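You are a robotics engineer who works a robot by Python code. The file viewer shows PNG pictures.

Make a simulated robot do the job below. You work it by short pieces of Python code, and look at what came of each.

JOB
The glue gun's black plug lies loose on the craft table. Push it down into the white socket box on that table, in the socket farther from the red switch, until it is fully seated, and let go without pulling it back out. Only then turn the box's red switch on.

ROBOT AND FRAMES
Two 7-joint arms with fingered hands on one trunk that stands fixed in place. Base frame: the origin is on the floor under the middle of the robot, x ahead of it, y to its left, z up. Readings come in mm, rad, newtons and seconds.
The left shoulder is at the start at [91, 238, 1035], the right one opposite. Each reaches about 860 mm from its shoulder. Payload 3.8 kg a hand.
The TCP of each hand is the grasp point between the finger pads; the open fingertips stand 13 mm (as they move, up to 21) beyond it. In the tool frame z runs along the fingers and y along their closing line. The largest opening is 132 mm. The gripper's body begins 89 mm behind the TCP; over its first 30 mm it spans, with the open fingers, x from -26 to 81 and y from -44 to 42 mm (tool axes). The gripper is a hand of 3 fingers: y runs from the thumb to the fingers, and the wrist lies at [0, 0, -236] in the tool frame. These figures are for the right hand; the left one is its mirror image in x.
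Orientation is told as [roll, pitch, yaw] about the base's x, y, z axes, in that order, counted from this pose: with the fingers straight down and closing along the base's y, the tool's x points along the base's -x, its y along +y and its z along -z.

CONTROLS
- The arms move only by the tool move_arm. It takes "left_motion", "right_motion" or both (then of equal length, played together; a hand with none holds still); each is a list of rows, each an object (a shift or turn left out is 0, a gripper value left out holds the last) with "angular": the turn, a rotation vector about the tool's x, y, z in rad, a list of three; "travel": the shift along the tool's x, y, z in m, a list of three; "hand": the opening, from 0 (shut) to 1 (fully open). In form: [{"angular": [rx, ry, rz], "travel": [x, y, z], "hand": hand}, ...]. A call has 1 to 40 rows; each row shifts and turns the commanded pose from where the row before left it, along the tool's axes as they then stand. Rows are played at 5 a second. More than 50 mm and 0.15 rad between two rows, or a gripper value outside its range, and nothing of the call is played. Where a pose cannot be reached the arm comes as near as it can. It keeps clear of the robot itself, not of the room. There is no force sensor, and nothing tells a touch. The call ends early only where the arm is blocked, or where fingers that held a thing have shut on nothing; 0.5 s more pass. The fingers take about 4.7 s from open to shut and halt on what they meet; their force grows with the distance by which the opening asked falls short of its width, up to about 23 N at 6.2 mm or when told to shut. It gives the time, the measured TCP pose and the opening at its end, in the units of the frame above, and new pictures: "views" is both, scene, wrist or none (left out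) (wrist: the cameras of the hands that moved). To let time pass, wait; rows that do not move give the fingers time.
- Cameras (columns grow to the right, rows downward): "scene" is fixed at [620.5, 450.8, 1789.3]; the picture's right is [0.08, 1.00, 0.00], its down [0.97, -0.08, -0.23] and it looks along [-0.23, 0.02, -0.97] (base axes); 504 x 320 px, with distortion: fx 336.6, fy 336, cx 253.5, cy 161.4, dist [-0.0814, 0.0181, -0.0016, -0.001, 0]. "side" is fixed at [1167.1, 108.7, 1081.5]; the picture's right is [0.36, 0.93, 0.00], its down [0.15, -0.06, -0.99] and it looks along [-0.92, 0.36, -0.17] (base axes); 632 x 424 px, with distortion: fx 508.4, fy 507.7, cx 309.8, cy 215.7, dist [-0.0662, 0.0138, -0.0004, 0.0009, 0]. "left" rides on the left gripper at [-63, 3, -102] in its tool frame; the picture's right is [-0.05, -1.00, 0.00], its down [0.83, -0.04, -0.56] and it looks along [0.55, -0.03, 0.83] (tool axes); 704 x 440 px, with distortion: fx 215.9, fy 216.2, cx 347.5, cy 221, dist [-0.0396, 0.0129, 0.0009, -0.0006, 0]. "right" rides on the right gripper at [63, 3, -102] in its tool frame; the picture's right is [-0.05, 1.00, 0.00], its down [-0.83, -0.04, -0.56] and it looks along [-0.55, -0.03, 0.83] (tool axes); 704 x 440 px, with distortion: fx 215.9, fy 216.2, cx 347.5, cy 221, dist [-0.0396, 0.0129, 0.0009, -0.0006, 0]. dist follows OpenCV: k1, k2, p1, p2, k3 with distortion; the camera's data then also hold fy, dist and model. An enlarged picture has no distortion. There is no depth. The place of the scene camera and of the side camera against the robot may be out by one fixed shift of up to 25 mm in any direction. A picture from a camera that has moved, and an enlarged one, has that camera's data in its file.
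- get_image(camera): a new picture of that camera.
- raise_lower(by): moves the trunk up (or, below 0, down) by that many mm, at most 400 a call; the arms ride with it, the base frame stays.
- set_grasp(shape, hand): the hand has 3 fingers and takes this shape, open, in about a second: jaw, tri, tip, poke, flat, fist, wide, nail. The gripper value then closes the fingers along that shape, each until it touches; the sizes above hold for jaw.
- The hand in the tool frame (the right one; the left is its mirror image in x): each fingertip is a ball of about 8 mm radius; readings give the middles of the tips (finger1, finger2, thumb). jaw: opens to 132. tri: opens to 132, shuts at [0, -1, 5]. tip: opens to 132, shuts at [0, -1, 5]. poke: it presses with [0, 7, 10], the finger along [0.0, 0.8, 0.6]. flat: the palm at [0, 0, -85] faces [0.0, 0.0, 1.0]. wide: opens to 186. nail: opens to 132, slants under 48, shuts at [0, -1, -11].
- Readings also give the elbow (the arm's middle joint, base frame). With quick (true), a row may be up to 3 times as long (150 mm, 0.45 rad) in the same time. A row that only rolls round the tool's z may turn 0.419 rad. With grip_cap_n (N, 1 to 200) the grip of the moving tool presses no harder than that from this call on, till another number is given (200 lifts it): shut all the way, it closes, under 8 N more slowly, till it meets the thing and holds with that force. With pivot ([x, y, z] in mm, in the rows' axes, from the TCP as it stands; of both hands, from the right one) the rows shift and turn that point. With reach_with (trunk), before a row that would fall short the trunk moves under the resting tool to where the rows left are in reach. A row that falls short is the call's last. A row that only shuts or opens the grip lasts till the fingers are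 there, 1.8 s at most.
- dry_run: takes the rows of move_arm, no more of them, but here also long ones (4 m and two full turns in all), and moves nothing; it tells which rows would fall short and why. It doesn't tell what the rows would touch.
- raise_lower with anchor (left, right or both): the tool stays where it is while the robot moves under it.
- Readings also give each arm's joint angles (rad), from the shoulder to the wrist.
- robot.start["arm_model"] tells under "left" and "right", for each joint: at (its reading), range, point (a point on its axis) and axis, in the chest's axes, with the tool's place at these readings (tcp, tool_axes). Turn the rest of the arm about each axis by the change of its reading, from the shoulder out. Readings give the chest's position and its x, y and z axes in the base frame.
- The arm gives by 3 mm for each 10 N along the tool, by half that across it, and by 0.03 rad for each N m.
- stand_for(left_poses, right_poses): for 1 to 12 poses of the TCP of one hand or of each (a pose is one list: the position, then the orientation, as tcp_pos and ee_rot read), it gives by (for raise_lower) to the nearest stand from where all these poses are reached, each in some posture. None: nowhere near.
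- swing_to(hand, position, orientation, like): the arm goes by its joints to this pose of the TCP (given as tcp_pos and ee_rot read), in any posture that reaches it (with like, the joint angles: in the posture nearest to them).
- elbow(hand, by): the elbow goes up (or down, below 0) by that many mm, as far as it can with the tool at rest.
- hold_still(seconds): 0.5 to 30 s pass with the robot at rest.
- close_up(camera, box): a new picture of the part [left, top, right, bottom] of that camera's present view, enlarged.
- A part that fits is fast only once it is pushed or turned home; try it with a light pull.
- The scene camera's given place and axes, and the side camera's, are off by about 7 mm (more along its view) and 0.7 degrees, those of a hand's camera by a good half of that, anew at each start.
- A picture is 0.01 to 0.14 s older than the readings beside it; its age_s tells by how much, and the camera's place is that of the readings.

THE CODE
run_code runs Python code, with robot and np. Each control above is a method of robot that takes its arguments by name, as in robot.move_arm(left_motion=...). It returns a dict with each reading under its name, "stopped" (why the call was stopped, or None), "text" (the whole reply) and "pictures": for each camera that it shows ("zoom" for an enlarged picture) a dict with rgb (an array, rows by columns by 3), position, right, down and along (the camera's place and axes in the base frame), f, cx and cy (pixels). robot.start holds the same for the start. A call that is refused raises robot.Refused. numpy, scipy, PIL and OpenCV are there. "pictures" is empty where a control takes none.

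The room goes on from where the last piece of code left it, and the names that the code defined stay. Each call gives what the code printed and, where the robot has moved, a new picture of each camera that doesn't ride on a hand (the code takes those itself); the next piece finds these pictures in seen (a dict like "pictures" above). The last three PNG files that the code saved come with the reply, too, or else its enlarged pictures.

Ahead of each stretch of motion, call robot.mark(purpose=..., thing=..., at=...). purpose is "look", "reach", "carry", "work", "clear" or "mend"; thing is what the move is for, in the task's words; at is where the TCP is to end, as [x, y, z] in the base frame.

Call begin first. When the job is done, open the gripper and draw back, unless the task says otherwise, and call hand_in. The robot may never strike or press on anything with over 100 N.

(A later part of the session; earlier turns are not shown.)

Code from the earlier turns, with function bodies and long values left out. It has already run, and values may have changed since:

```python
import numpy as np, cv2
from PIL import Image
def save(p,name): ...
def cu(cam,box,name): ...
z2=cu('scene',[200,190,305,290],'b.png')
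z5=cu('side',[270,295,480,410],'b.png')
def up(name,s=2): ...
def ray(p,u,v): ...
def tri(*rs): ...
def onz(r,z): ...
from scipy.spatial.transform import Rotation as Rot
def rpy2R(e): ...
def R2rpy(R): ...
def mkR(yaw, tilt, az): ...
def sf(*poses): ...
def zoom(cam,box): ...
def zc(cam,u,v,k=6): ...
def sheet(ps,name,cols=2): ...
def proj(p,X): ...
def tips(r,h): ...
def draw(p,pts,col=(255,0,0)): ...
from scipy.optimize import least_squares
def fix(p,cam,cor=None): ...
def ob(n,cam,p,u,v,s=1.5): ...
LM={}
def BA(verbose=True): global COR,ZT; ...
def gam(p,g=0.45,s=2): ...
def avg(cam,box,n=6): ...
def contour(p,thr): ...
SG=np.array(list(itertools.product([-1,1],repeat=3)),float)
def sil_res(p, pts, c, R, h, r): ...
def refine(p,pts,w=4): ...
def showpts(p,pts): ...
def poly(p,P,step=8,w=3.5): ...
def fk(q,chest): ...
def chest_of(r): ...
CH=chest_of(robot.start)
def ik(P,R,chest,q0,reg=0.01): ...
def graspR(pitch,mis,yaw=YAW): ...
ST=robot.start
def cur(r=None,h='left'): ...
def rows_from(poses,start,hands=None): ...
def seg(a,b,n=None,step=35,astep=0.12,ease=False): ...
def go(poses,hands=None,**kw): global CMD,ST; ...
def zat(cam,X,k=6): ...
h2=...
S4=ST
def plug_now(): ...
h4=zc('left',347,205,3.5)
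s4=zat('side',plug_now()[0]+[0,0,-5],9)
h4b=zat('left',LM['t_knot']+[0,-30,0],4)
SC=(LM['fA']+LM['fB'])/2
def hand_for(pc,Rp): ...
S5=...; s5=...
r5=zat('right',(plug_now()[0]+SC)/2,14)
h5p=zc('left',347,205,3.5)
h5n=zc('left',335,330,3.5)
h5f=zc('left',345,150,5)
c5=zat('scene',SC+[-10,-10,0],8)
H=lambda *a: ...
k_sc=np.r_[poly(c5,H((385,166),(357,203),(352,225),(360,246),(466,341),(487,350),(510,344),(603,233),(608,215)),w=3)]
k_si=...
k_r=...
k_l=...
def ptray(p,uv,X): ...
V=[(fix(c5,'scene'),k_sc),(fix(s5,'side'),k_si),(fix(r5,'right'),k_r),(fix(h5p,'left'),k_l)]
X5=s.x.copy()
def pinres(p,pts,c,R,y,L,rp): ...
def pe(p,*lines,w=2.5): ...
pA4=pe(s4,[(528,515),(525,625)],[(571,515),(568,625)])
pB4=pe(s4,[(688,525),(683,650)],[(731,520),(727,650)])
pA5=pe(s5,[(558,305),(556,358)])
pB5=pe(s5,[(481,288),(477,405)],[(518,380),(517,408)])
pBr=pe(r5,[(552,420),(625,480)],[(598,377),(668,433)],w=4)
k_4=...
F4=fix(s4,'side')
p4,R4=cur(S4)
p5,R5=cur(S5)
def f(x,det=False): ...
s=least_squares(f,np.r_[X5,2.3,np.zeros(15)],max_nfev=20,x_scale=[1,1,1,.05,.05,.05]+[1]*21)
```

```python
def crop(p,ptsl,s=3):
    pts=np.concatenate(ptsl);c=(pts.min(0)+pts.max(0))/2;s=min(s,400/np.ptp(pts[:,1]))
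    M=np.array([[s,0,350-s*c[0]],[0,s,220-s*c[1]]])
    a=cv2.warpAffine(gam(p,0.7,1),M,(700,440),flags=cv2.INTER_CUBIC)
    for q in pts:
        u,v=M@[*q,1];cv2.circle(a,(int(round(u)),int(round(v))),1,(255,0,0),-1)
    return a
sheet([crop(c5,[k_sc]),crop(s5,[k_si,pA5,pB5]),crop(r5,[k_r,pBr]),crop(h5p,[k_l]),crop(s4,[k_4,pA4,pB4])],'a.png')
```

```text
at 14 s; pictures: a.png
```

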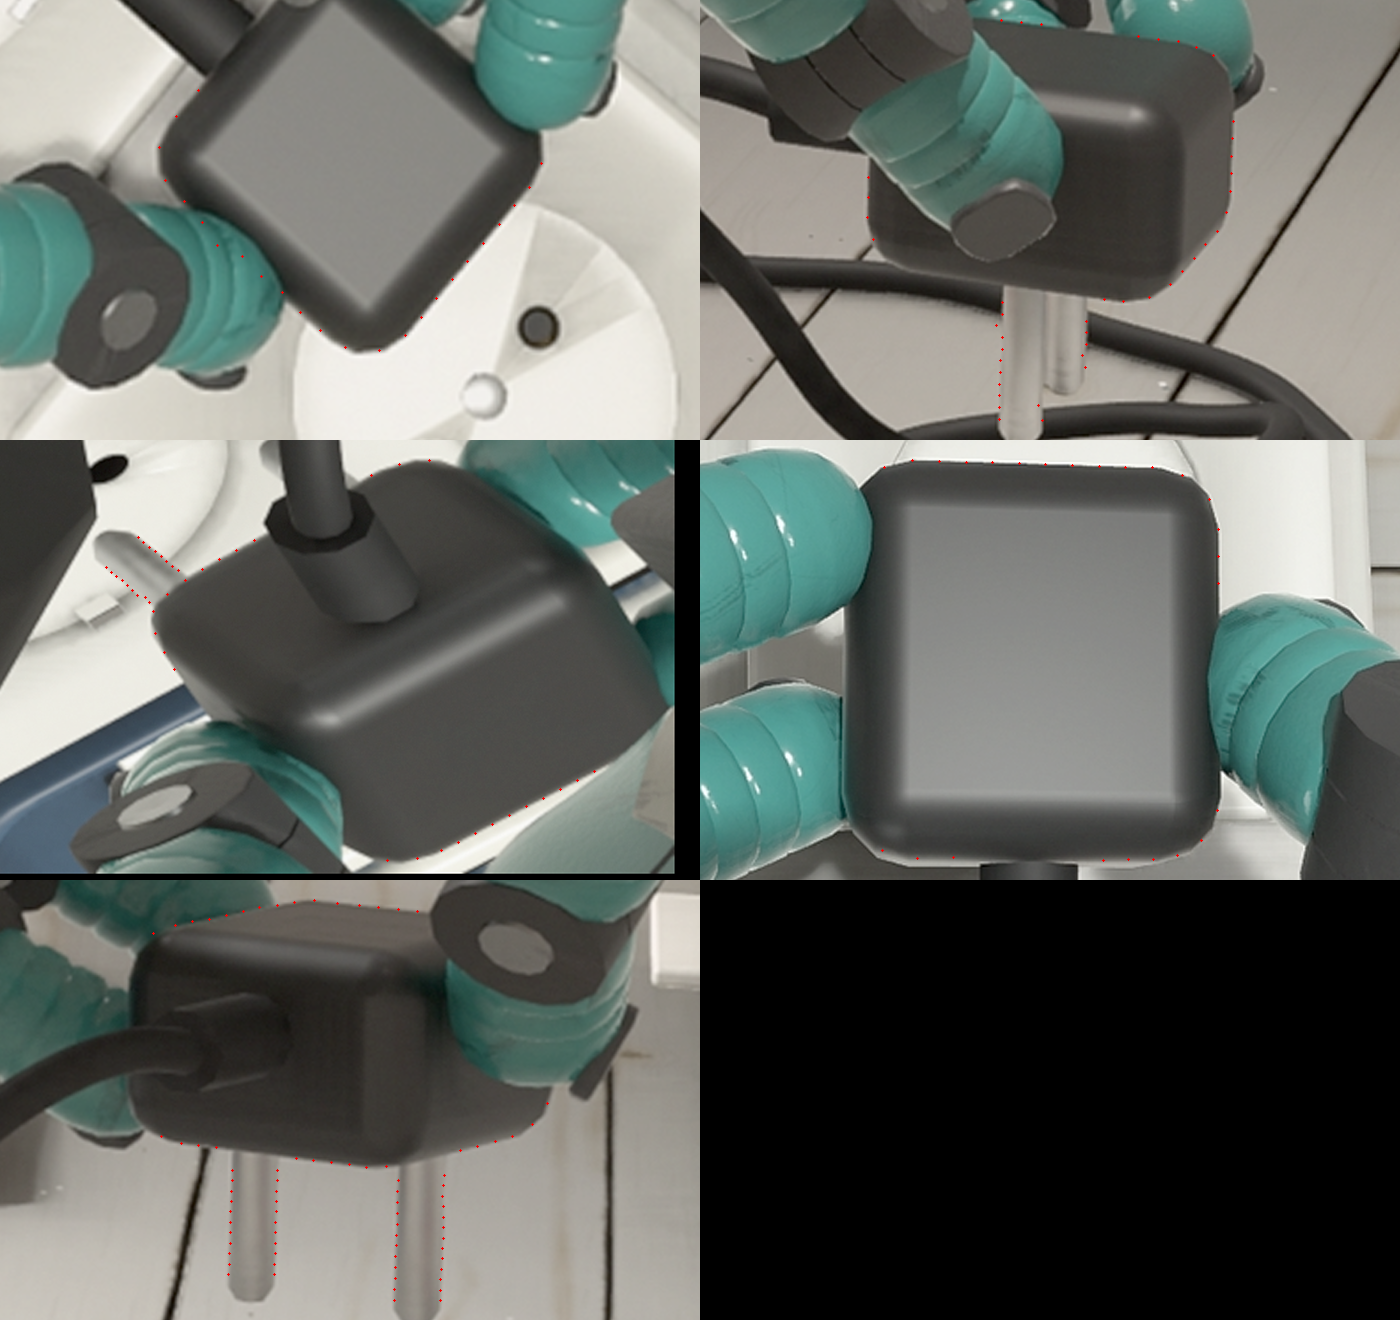

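```python
def f(x,det=False):
    R=Rot.from_euler('ZYX',x[3:6]).as_matrix();c=x[:3]
    off=x[12:24].reshape(4,3);hs=x[27];po=np.array([x[28],x[29],0])
    out=[sil_res(p,k,c+o,R,x[6:9],x[9]) for (p,k),o in zip(V,off)]
    cp=c+R@po
    A_=cp+R@[0,hs,-x[10]];B_=cp+R@[0,-hs,-x[10]]
    out+=[ptray(V[1][0],H(537.5,359),A_+off[1]),ptray(V[1][0],H(497,404),B_+off[1]),.5*ptray(V[2][0],H(568,396),B_+off[2]),.5*ptray(V[2][0],H(815,255),A_+off[2])]
    out+=[pinres(V[1][0],pA5,cp+off[1],R,hs,x[10],x[11]),pinres(V[1][0],pB5,cp+off[1],R,-hs,x[10],x[11]),pinres(V[2][0],pBr,cp+off[2],R,-hs,x[10],x[11])]
    Rr=R4@R5.T@R;cc=p4+R4@R5.T@(c-p5)+x[24:27]
    out+=[sil_res(F4,k_4,cc,Rr,x[6:9],x[9]),pinres(F4,pA4,cc+Rr@po,Rr,hs,x[10],x[11]),pinres(F4,pB4,cc+Rr@po,Rr,-hs,x[10],x[11])]
    out+=[0.3*x[12:24],0.1*x[24:27]]
    if det: print([round(float(np.sqrt((o**2).mean())),2) for o in out])
    return np.concatenate(out)
x0=np.r_[X5,2.3,np.zeros(15),10.45,0,0]
# start the s4 offset from its outline alone
Rr=R4@R5.T@Rot.from_euler('ZYX',X5[3:6]).as_matrix()
x0[24:27]=least_squares(lambda o:np.r_[sil_res(F4,k_4,p4+R4@R5.T@(X5[:3]-p5)+o,Rr,X5[6:9],X5[9]),.1*o],np.zeros(3)).x
print(x0[24:27])
s=least_squares(f,x0,max_nfev=20,x_scale=[1,1,1,.05,.05,.05]+[1]*24)
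print(s.cost,s.x[:3].round(2),np.degrees(s.x[3:6]).round(2),s.x[6:].round(2).tolist());f(s.x,True)
X5b=s.x.copy()
```

```text
[-1.80473313  1.5287312  -0.0895021 ]
1.5213706867737804 [606.13 460.2  853.81] [43.24 -0.32 -1.68] [17.74, 16.76, 11.89, 5.94, 28.5, 2.29, 0.24, -0.01, 0.02, -0.26, 0.2, 0.32, 0.06, -0.41, 0.44, -0.02, 0.19, -0.83, -0.42, 0.02, 0.47, 9.51, -0.13, 0.02]
[0.21, 0.08, 0.09, 0.09, 0.12, 0.12, 0.11, 0.19, 0.16, 0.19, 0.1, 0.1, 0.02, 0.04, 0.1, 0.04]
at 14 s; pictures: none, as the robot has not moved
```

```python
SC=(LM['fA']+LM['fB'])/2;RS=Rot.from_euler('z',45.2,degrees=True).as_matrix()
HB=X5b[6:9].copy();RB=X5b[9]
p,R=cur();CMD=(p,R)
PINH=R.T@(X5b[:3]-p);RINH=R.T@Rot.from_euler('ZYX',X5b[3:6]).as_matrix()
P3,R3=hand_for(SC+[0,0,30.9+4],RS)
robot.mark(purpose='carry',thing="glue gun's black plug",at=[float(x) for x in P3])
rv=Rot.from_matrix(R.T@R3).as_rotvec();dd=P3-p
poses=[(p+dd*[a,a,b],R@Rot.from_rotvec(a*rv).as_matrix()) for a,b in [(.15,.05),(.4,.17),(.67,.35),(.87,.55),(.97,.75),(1,.9),(1,1)]]
r=go(poses);S6=ST
def outline(p,cam,c,R,s=2,g=0.7):
    q=fix(p,cam);a=gam(p,g,s)
    sph=np.random.RandomState(0).randn(600,3);sph/=np.linalg.norm(sph,axis=1)[:,None]
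    def hull(C,r,col):
        X=(C[:,None,:]+r*sph[None]).reshape(-1,3)@R.T+c
        d=X-q['position'];z=d@q['along'];uv=np.c_[d@q['right']/z*q['f']+q['cx'],d@q['down']/z*q['f']+q['cy']]
        h=cv2.convexHull((((uv+.5)*s-.5)*16).astype(np.int32));cv2.polylines(a,[h],True,col,1,cv2.LINE_AA,4)
    hull(SG*(HB-RB),RB,(255,255,0))
    for y in(9.5,-9.5): hull(np.array([[0,y,-12],[0,y,-28.5]]),2.3,(255,0,0))
    for y in(9.5,-9.5):
        u,v=(proj(q,SC+RS@[0,y,0])+.5)*s-.5;cv2.circle(a,(int(round(u)),int(round(v))),2,(0,255,0),-1)
    return a
def look():
    c,R=plug_now()
    ps={'side':zat('side',c+[0,0,-10],7),'scene':zat('scene',c,10),'right':zat('right',c+[0,0,-12],14),'left':zc('left',347,205,3.5)}
    Image.fromarray(outline(ps['side'],'side',c,R)).save('a.png')
    Image.fromarray(outline(ps['scene'],'scene',c,R)).save('b.png')
    sheet([outline(ps[k],k,c,R,1) for k in('right','left')],'c.png')
    print('plug rel socket',(RS.T@(c-SC)).round(2),np.degrees(Rot.from_matrix(RS.T@R).as_rotvec()).round(2))
    return ps
L6=look()
```

```text
stopped None tcp [634.5 472.5 833.3] err [ 1.4  0.7 -1. ] [-0.3  -0.07  0.16] w 30.5 [[-12.4, 22.7, 4.7], [12.4, 22.0, 5.0], [0.1, -22.9, 2.9]] q [1.524, 1.522, -1.054, 1.716, -2.201, 1.286, -0.075] chest [48.1, 0.6, 1041.4] t 15.8
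plug rel socket [ 1.48 -0.47 33.92] [-0.26  0.16  0.16]
at 16 s; pictures: scene, side, a.png, b.png, c.png
```

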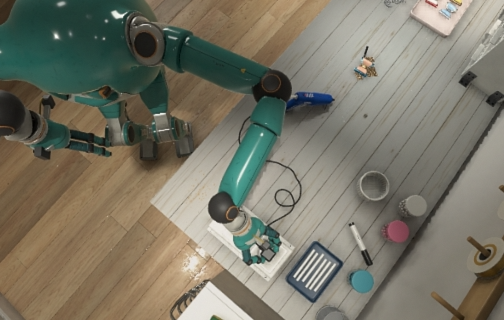

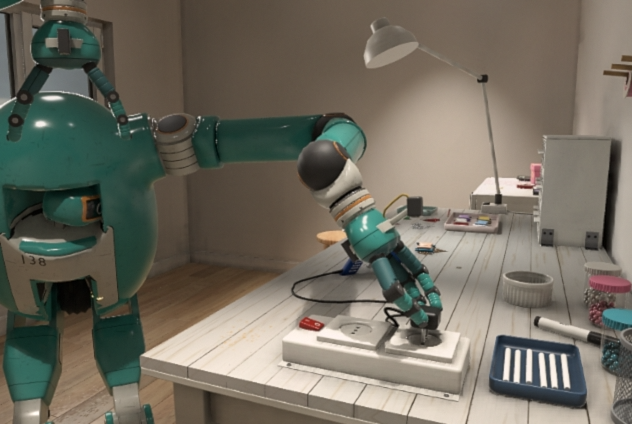

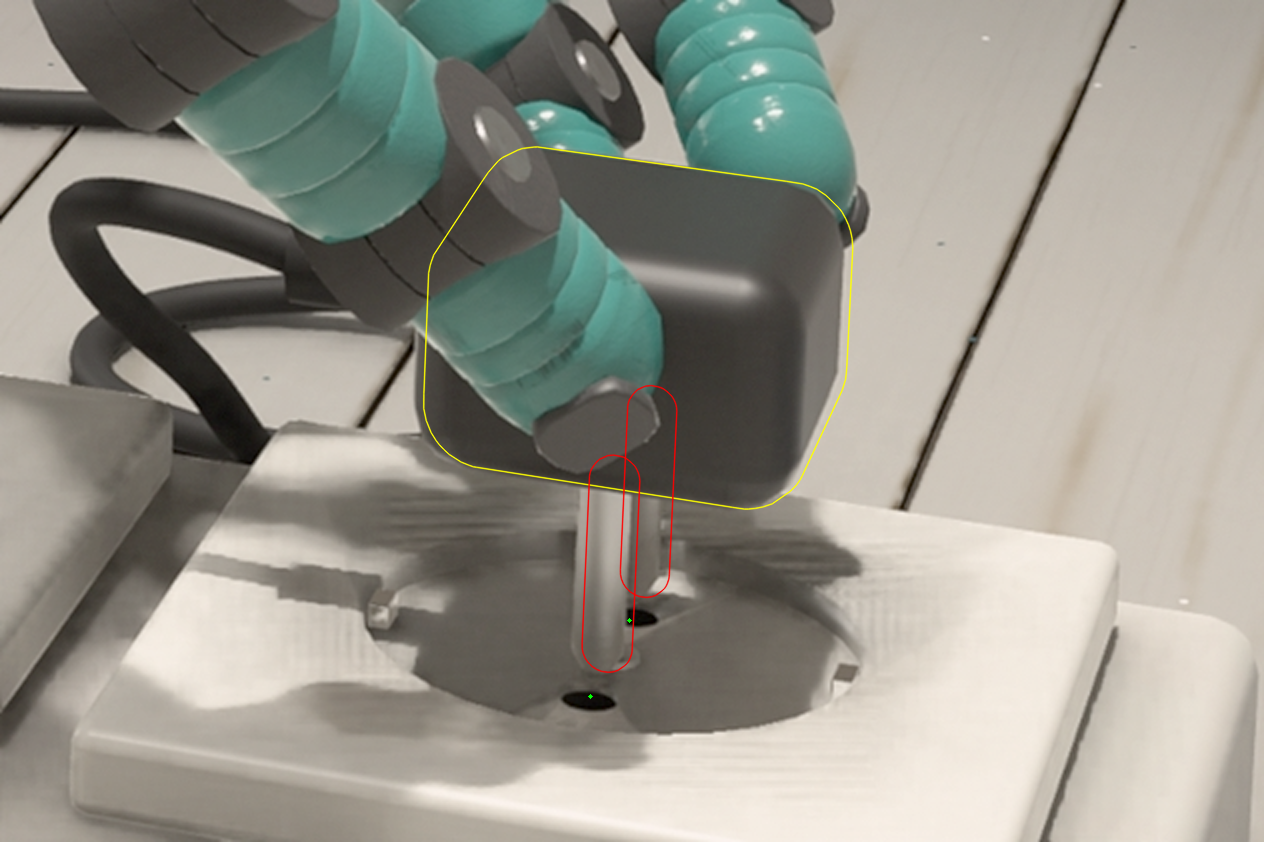

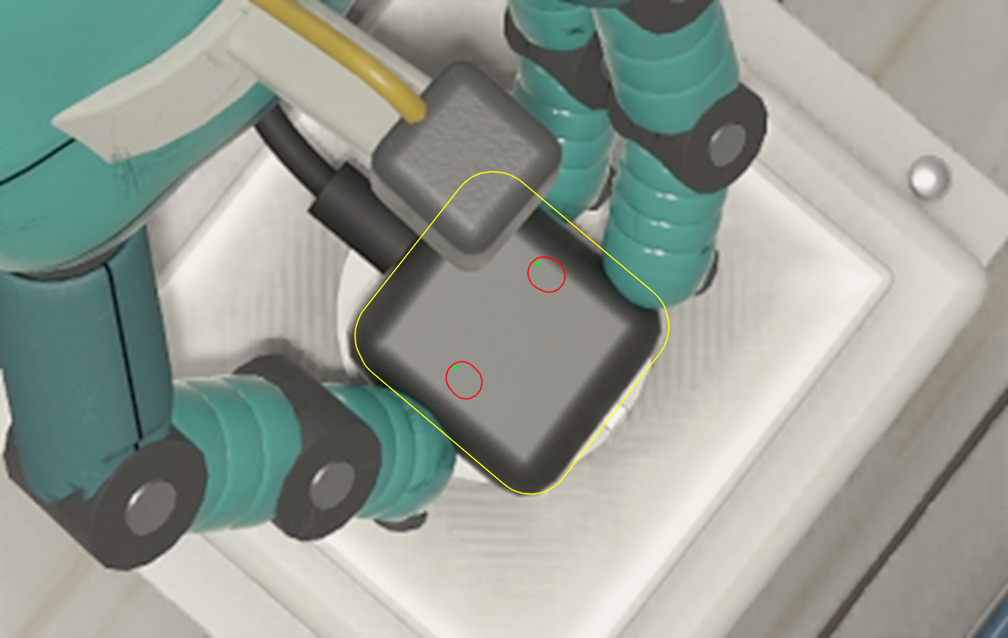

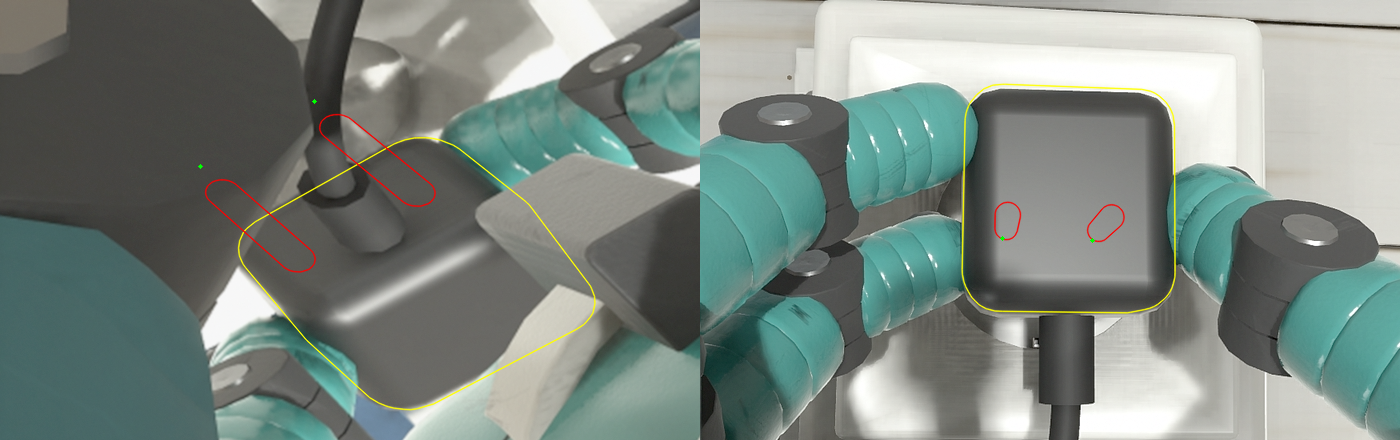

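```python
k1=np.r_[poly(L6['scene'],H((383,277),(354,315)),w=3,step=5),poly(L6['scene'],H((460,455),(502,488)),w=3,step=5),poly(L6['scene'],H((560,481),(655,355)),w=3,step=6)]
k2=np.r_[poly(L6['side'],H((416,345),(415,405)),w=3),poly(L6['side'],H((470,469),(570,486)),w=3),poly(L6['side'],H((803,470),(835,385)),w=3),poly(L6['side'],H((837,370),(842,255)),w=3)]
k3=np.r_[poly(L6['right'],[(238,235),(236,250),(242,272),(268,308)],w=3),poly(L6['right'],[(390,407),(410,410),(470,380)],w=3),poly(L6['right'],[(365,155),(392,140)],w=3)]
c,R=plug_now()
VV=[(fix(L6['scene'],'scene'),k1),(fix(L6['side'],'side'),k2),(fix(L6['right'],'right'),k3)]
for use in ([0,1],[1,2],[0,1,2]):
    s=least_squares(lambda o:np.concatenate([sil_res(VV[i][0],VV[i][1],c+o,R,HB,RB) for i in use]),np.zeros(3))
    print(use,(RS.T@(c+s.x-SC)).round(2),np.abs(s.fun).max().round(2))
C6=c+s.x
s=least_squares(lambda o:np.concatenate([sil_res(VV[i][0],VV[i][1],c+o[:3],R@Rot.from_rotvec(o[3:]/20).as_matrix(),HB,RB) for i in use]),np.zeros(6))
print((RS.T@(c+s.x[:3]-SC)).round(2),np.degrees(Rot.from_matrix(RS.T@R@Rot.from_rotvec(s.x[3:]/20).as_matrix()).as_rotvec()).round(2))
```

```text
[0, 1] [ 0.85 -1.3  34.09] 0.36
[1, 2] [ 0.76 -1.08 33.91] 0.47
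[0, 1, 2] [ 0.82 -1.16 33.91] 0.5
[ 0.83 -1.2  33.93] [0.01 1.19 0.65]
at 16 s; pictures: none, as the robot has not moved
```

```python
p,R=cur();CMD=(p,R)
PINH=R.T@(C6-p)
PF,RF=hand_for(SC+[0,0,11.9+7],RS)
robot.mark(purpose='work',thing="glue gun's black plug",at=[float(x) for x in PF])
Rn=Rot.from_rotvec(RS@np.radians([0.1,-0.4,-0.3])).as_matrix()@R
r=go([(p+RS@[-0.8,1.15,-0.8],Rn),(p+RS@[-0.8,1.15,-2.3],Rn)]);S7=ST
L7=look()
```

```text
stopped None tcp [632.7 473.3 833. ] err [-0.4  0.6  2. ] [0.24 0.25 0.49] w 30.5 [[-12.4, 22.7, 4.7], [12.4, 22.0, 5.0], [0.1, -22.9, 2.9]] q [1.52, 1.524, -1.056, 1.723, -2.211, 1.286, -0.07] chest [48.2, 0.6, 1041.4] t 16.5
plug rel socket [ 0.16  0.74 33.63] [ 0.19 -0.24  0.35]
at 17 s; pictures: scene, side, a.png, b.png, c.png
```

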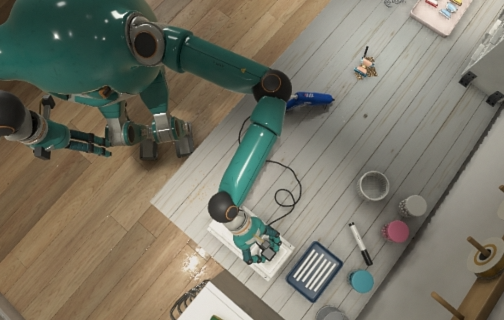

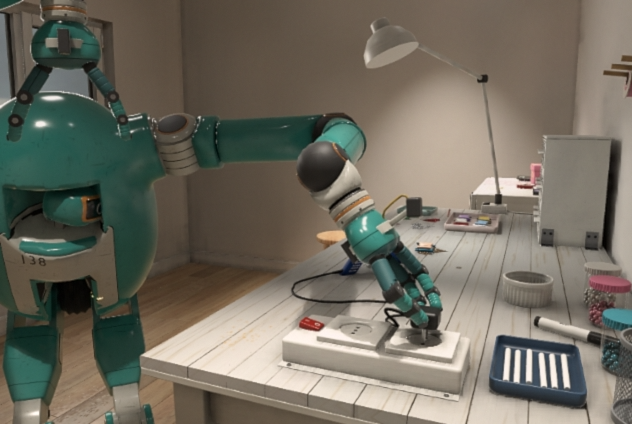

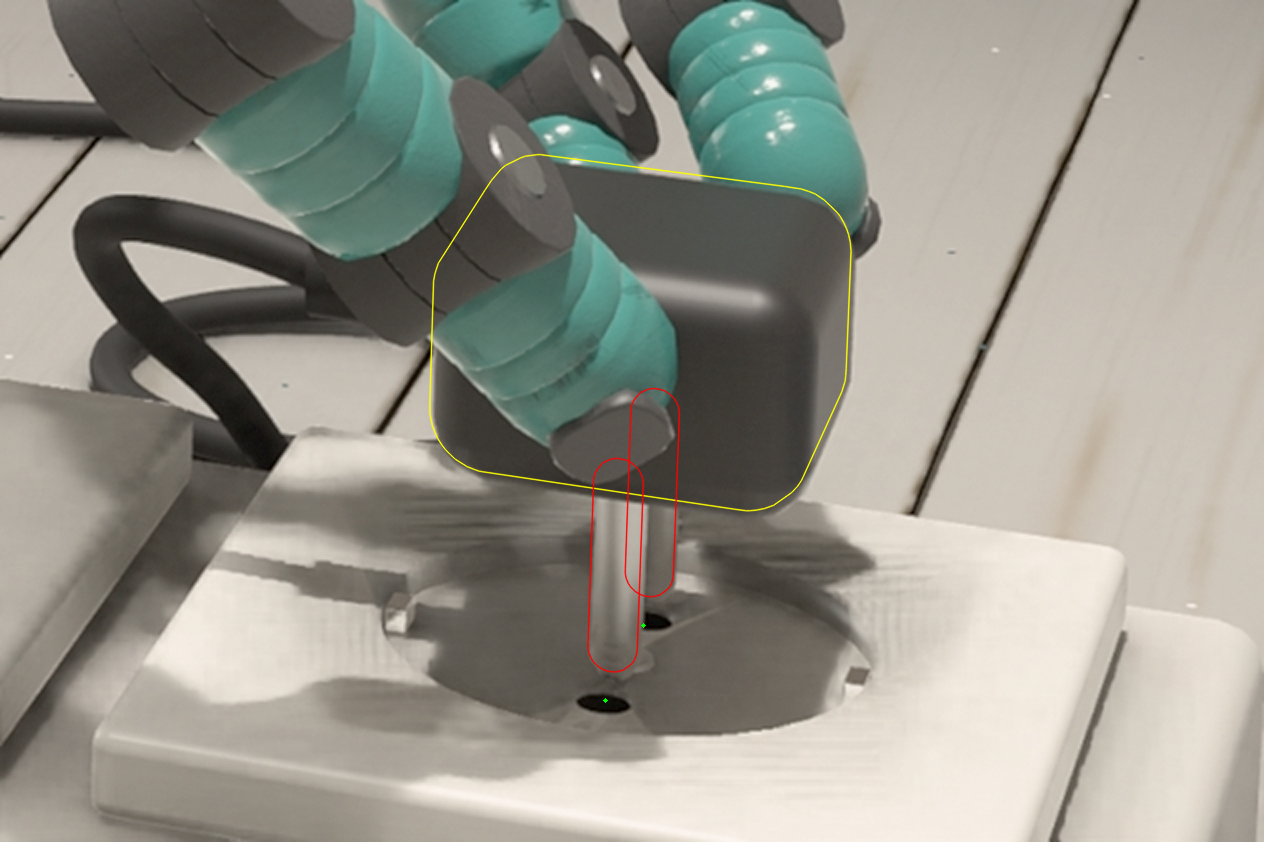

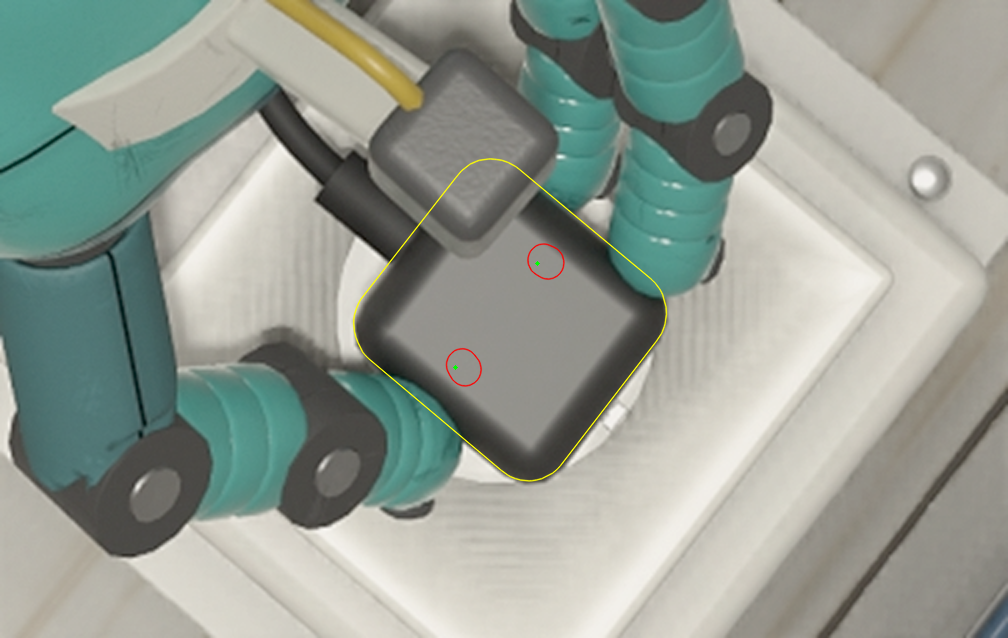

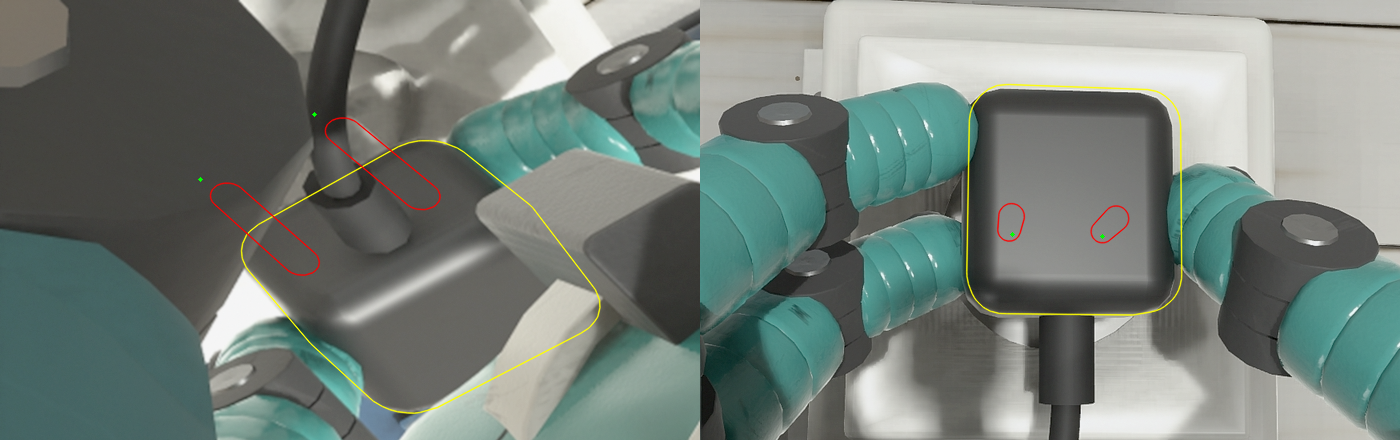

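```python
p,R=cur();CMD=(p,R)
r=go([(p+RS@[-0.6,-0.5,-z],R) for z in (1,2.5,4.5,7)]);S8=ST
L8=look()
```

```text
stopped None tcp [633.5 471.  826.2] err [ 0.9 -1.5  0.2] [-0.   -0.25 -0.2 ] w 30.5 [[-12.4, 22.7, 4.7], [12.4, 22.0, 5.0], [0.1, -22.9, 2.9]] q [1.51, 1.517, -1.058, 1.723, -2.227, 1.281, -0.058] chest [47.8, 0.4, 1041.5] t 17.6
plug rel socket [-0.89 -1.48 26.84] [ 0.01 -0.41  0.15]
at 18 s; pictures: scene, side, a.png, b.png, c.png
```

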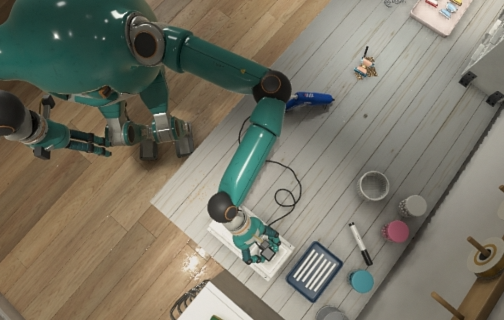

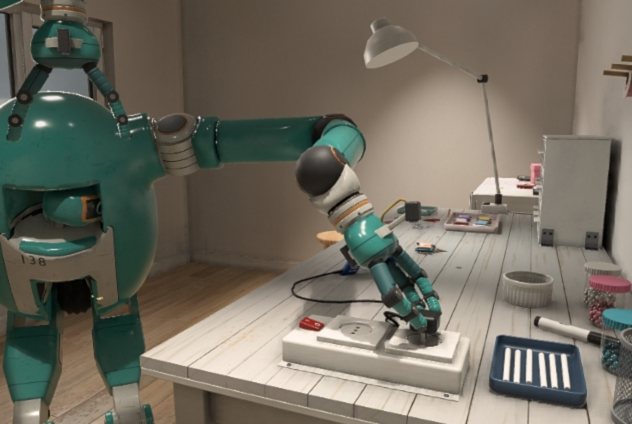

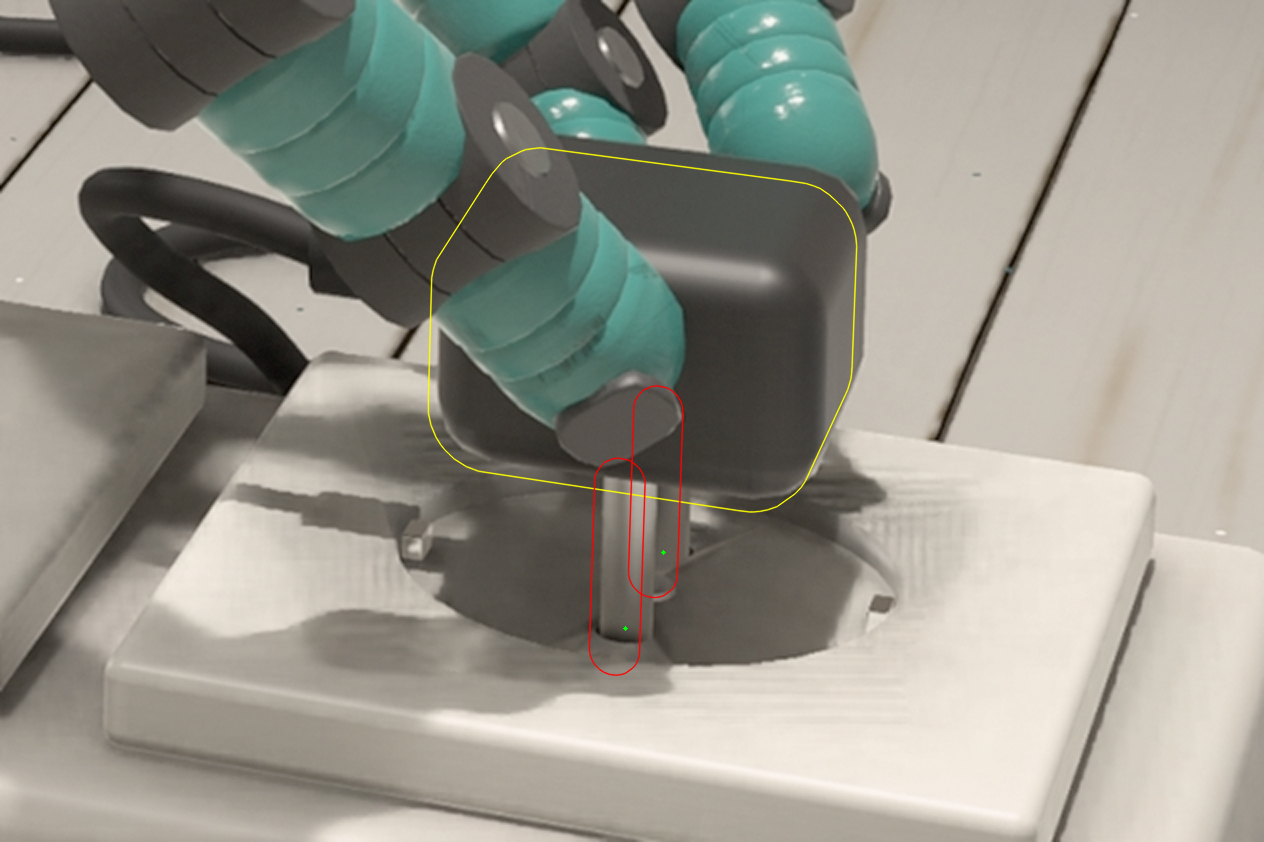

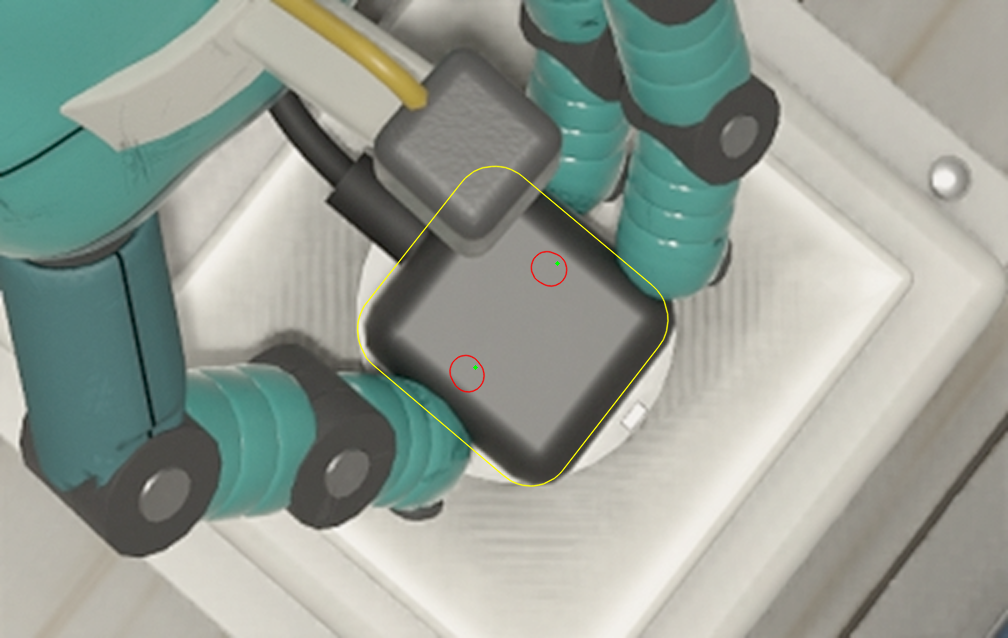

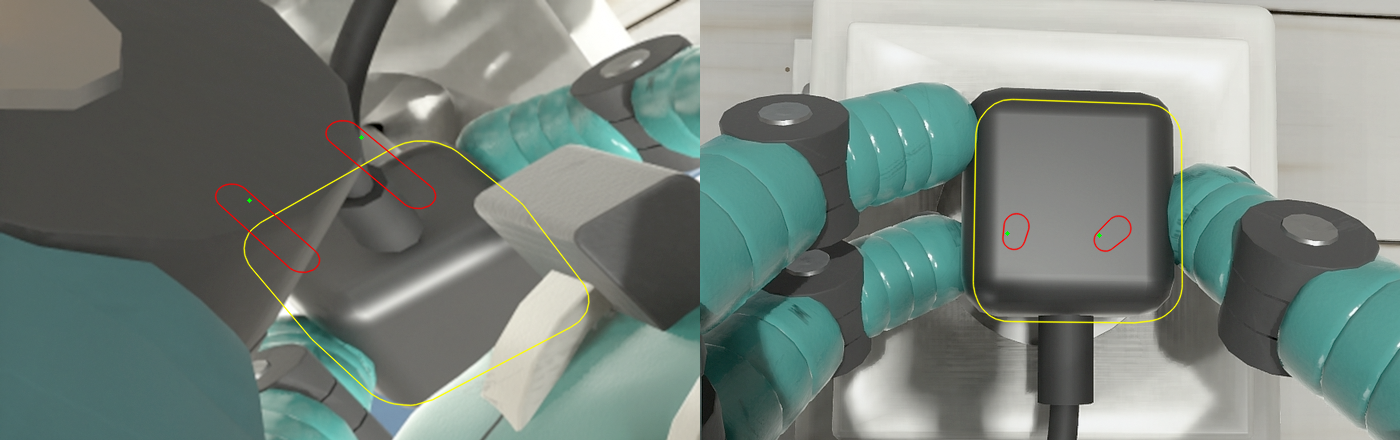

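```python
p,R=cur();CMD=(p,R)
r=go([(p+RS@[0,0.6,-z],R) for z in (2,4.2,6.4,8.5)]);S9=ST
L9=look()
```

```text
stopped None tcp [634.2 472.6 820.3] err [1.1 1.2 2.6] [ 0.1  -0.22 -0.02] w 30.6 [[-12.4, 22.7, 4.7], [12.4, 22.0, 5.0], [0.1, -22.9, 2.9]] q [1.496, 1.513, -1.061, 1.724, -2.239, 1.267, -0.047] chest [47.8, 0.2, 1041.4] t 18.8
plug rel socket [ 0.76 -0.86 20.96] [-0.07 -0.64  0.13]
at 19 s; pictures: scene, side, a.png, b.png, c.png
```

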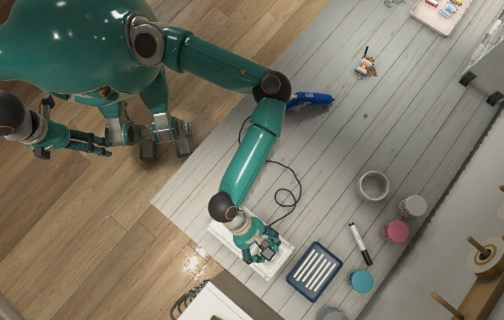

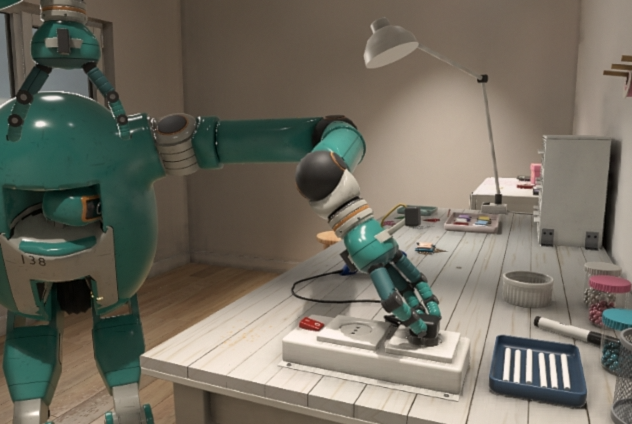

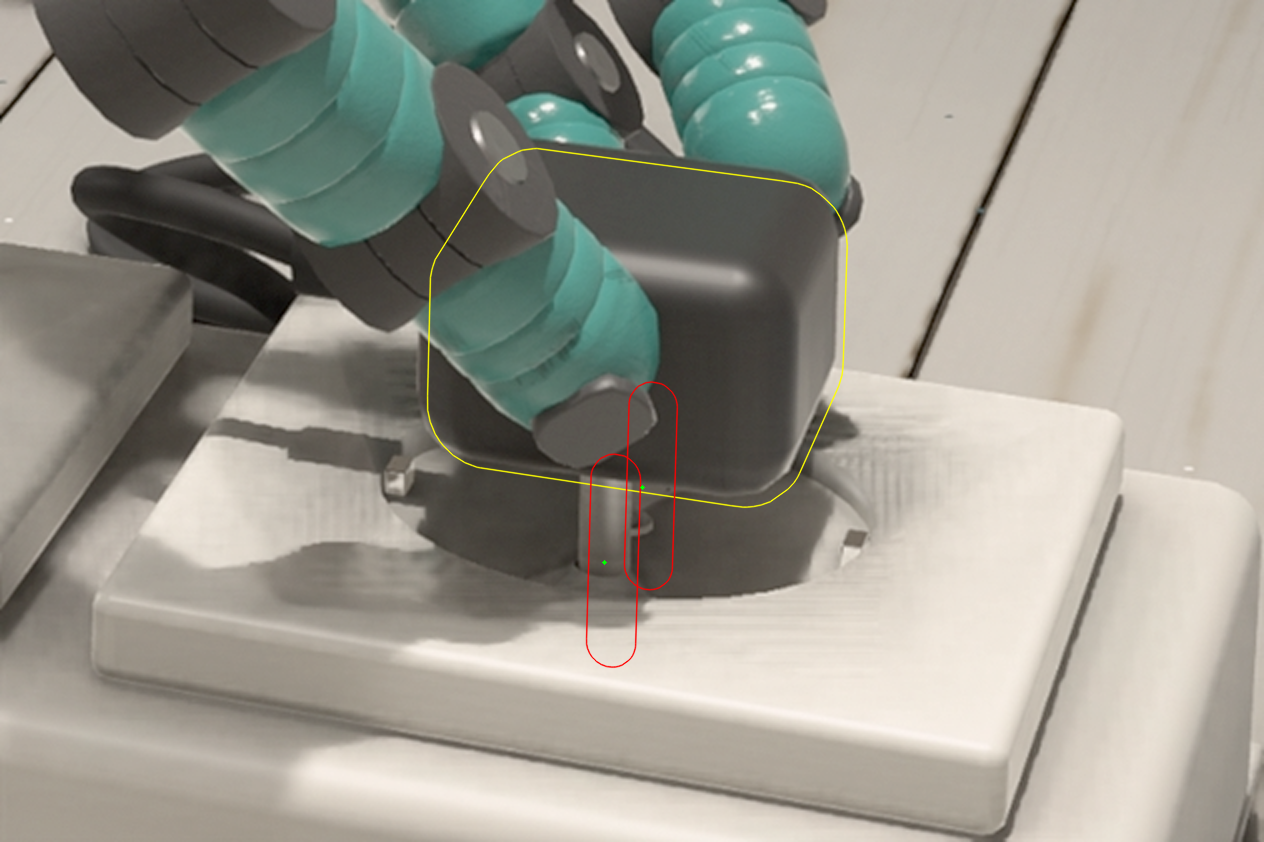

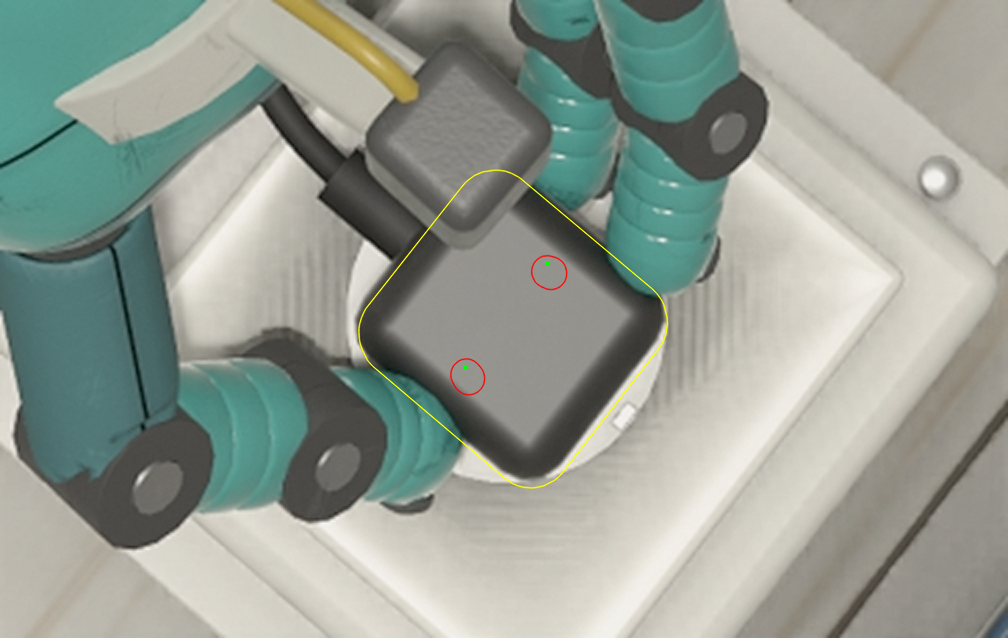

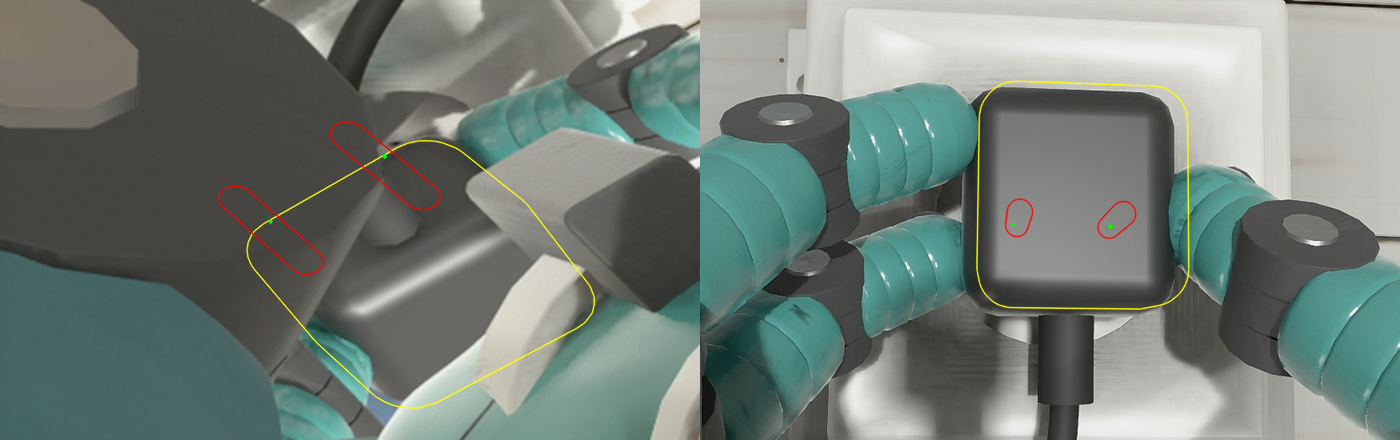

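```python
p,R=cur();CMD=(p,R)
r=go([(p+RS@[0.15*z,0,-z],R) for z in (2,4,5.5)]);S10=ST
L10=look();print((tips(ST,'left')-SC)@RS)
```

```text
stopped None tcp [634.8 472.6 819.1] err [ 0.  -0.6  4.3] [ 0.02 -0.14 -0.02] w 30.6 [[-12.4, 22.7, 4.7], [12.4, 22.0, 5.0], [0.1, -22.9, 2.9]] q [1.492, 1.51, -1.061, 1.719, -2.244, 1.262, -0.045] chest [47.2, -1.5, 1041.8] t 19.6
plug rel socket [ 1.2  -1.3  19.77] [-0.16 -0.75  0.12]
[[ 10.9576315   21.80571512  28.60173459]
 [ -8.00519131  20.9705465   12.6225655 ]
 [ -1.57861698 -23.63417265  24.48967012]]
at 20 s; pictures: scene, side, a.png, b.png, c.png
```

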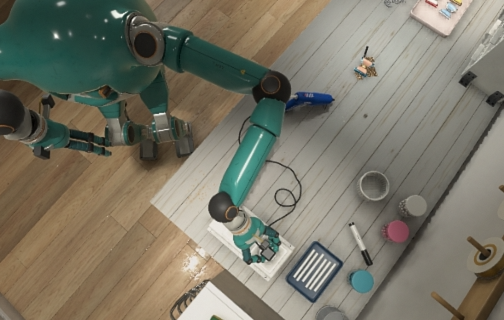

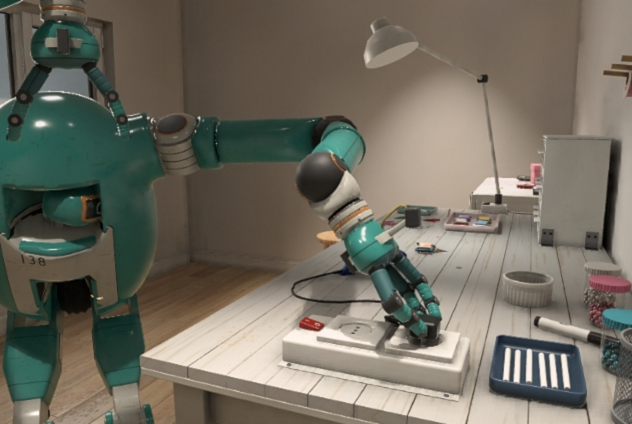

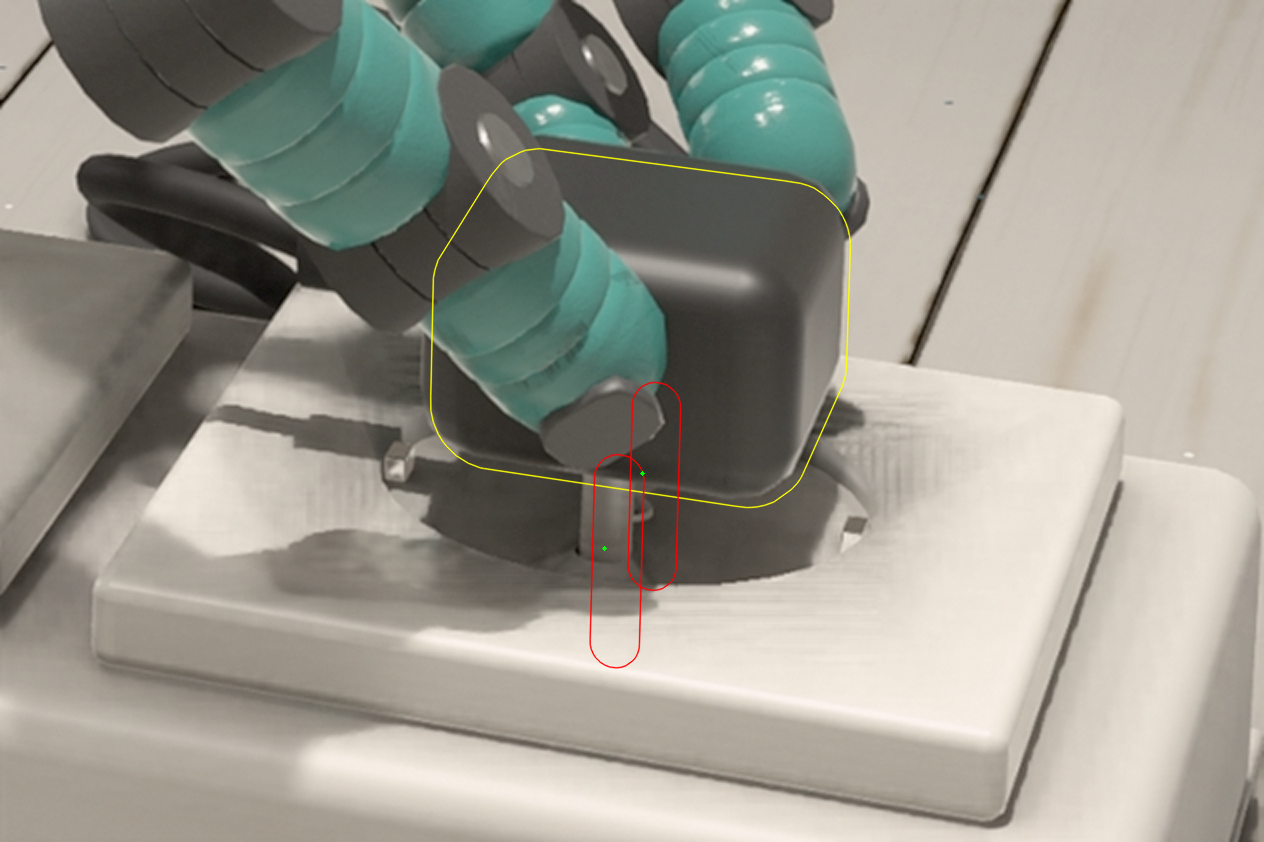

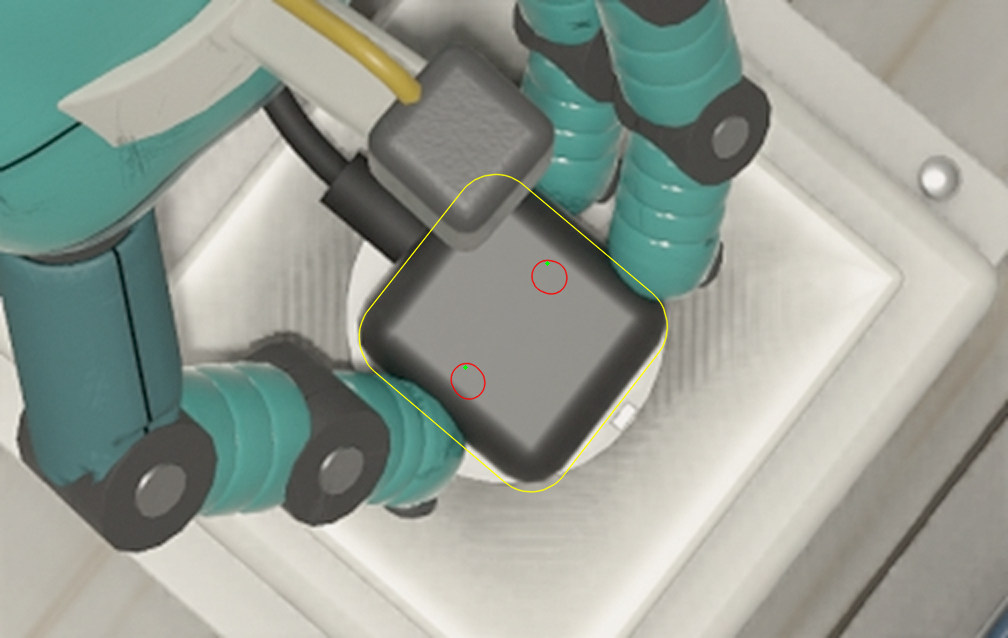

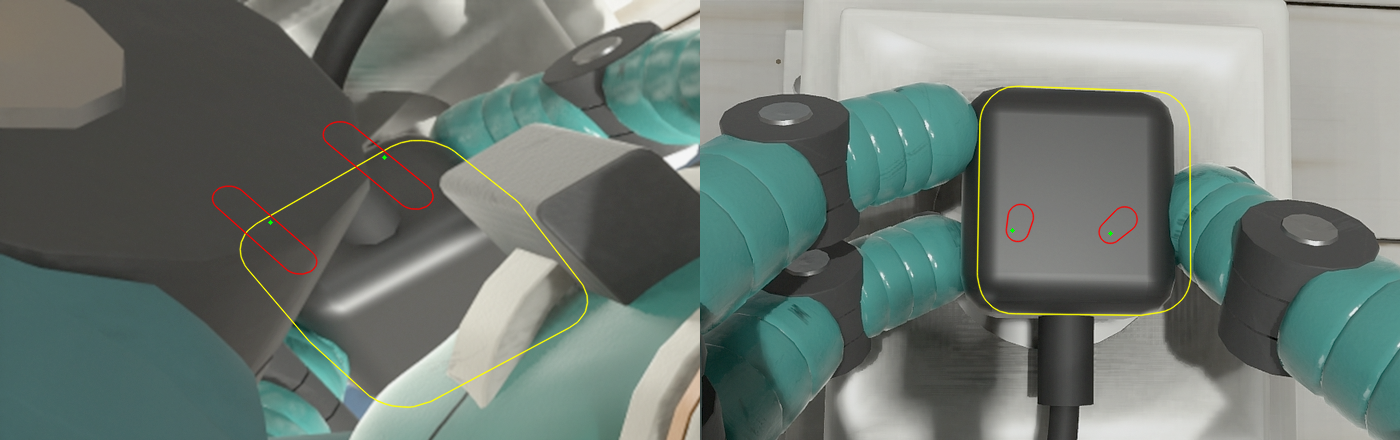

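```python
p,R=cur();CMD=(p,R)
RV=mkR(45.2,0,45.2);PV=SC+[0,0,32.4+13+10]
PE=SC+[0,0,23.8+13]
rv=Rot.from_matrix(R.T@RV).as_rotvec();p1=p+[0,0,2];dd=PV-p1
poses=[(p1,R),(p1,R)]+[(p1+dd*[a,a,b],R@Rot.from_rotvec(a*rv).as_matrix()) for a,b in [(.03,.17),(.13,.4),(.28,.65),(.45,.87),(.62,1),(.78,1),(.92,1),(1,1)]]
hands=[None,0.36,None,None,None,None,None,0.3,0.2,0]
for P_,R_ in poses: print(((P_+np.array([[-12,32,5],[12,32,5],[0,-33,4]])@R_.T-SC)@RS).round().tolist())
t=robot.dry_run(left_motion=rows_from(poses+[(PE-[0,0,12],RV)],CMD))['text'];print(t,ik(PE,RV,CH,np.array(ST['left_joint angles']),reg=3))
```

```text
[[11.0, 31.0, 30.0], [-7.0, 31.0, 14.0], [-1.0, -34.0, 26.0]]
[[11.0, 31.0, 30.0], [-7.0, 31.0, 14.0], [-1.0, -34.0, 26.0]]
[[11.0, 31.0, 34.0], [-8.0, 31.0, 19.0], [-1.0, -34.0, 31.0]]
[[12.0, 31.0, 40.0], [-8.0, 31.0, 26.0], [-1.0, -34.0, 37.0]]
[[12.0, 31.0, 46.0], [-9.0, 31.0, 34.0], [-1.0, -34.0, 44.0]]
[[12.0, 31.0, 51.0], [-10.0, 32.0, 42.0], [-0.0, -33.0, 49.0]]
[[12.0, 32.0, 53.0], [-11.0, 32.0, 47.0], [-0.0, -33.0, 52.0]]
[[12.0, 32.0, 52.0], [-11.0, 32.0, 48.0], [-0.0, -33.0, 52.0]]
[[12.0, 32.0, 51.0], [-12.0, 32.0, 50.0], [-0.0, -33.0, 52.0]]
[[12.0, 32.0, 50.0], [-12.0, 32.0, 50.0], [-0.0, -33.0, 51.0]]
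every row is in reach
left fingertips at the last pose, as now bent (base frame): [[627.0, 499.0, 805.0], [610.0, 482.0, 805.0], [651.0, 458.0, 807.0]] (array([ 1.71022836,  1.18725184, -0.89017916,  0.81709657, -1.74332087,
        1.69660184, -0.77722498]), np.float64(0.13053744171032008))
at 20 s; pictures: scene, side
```

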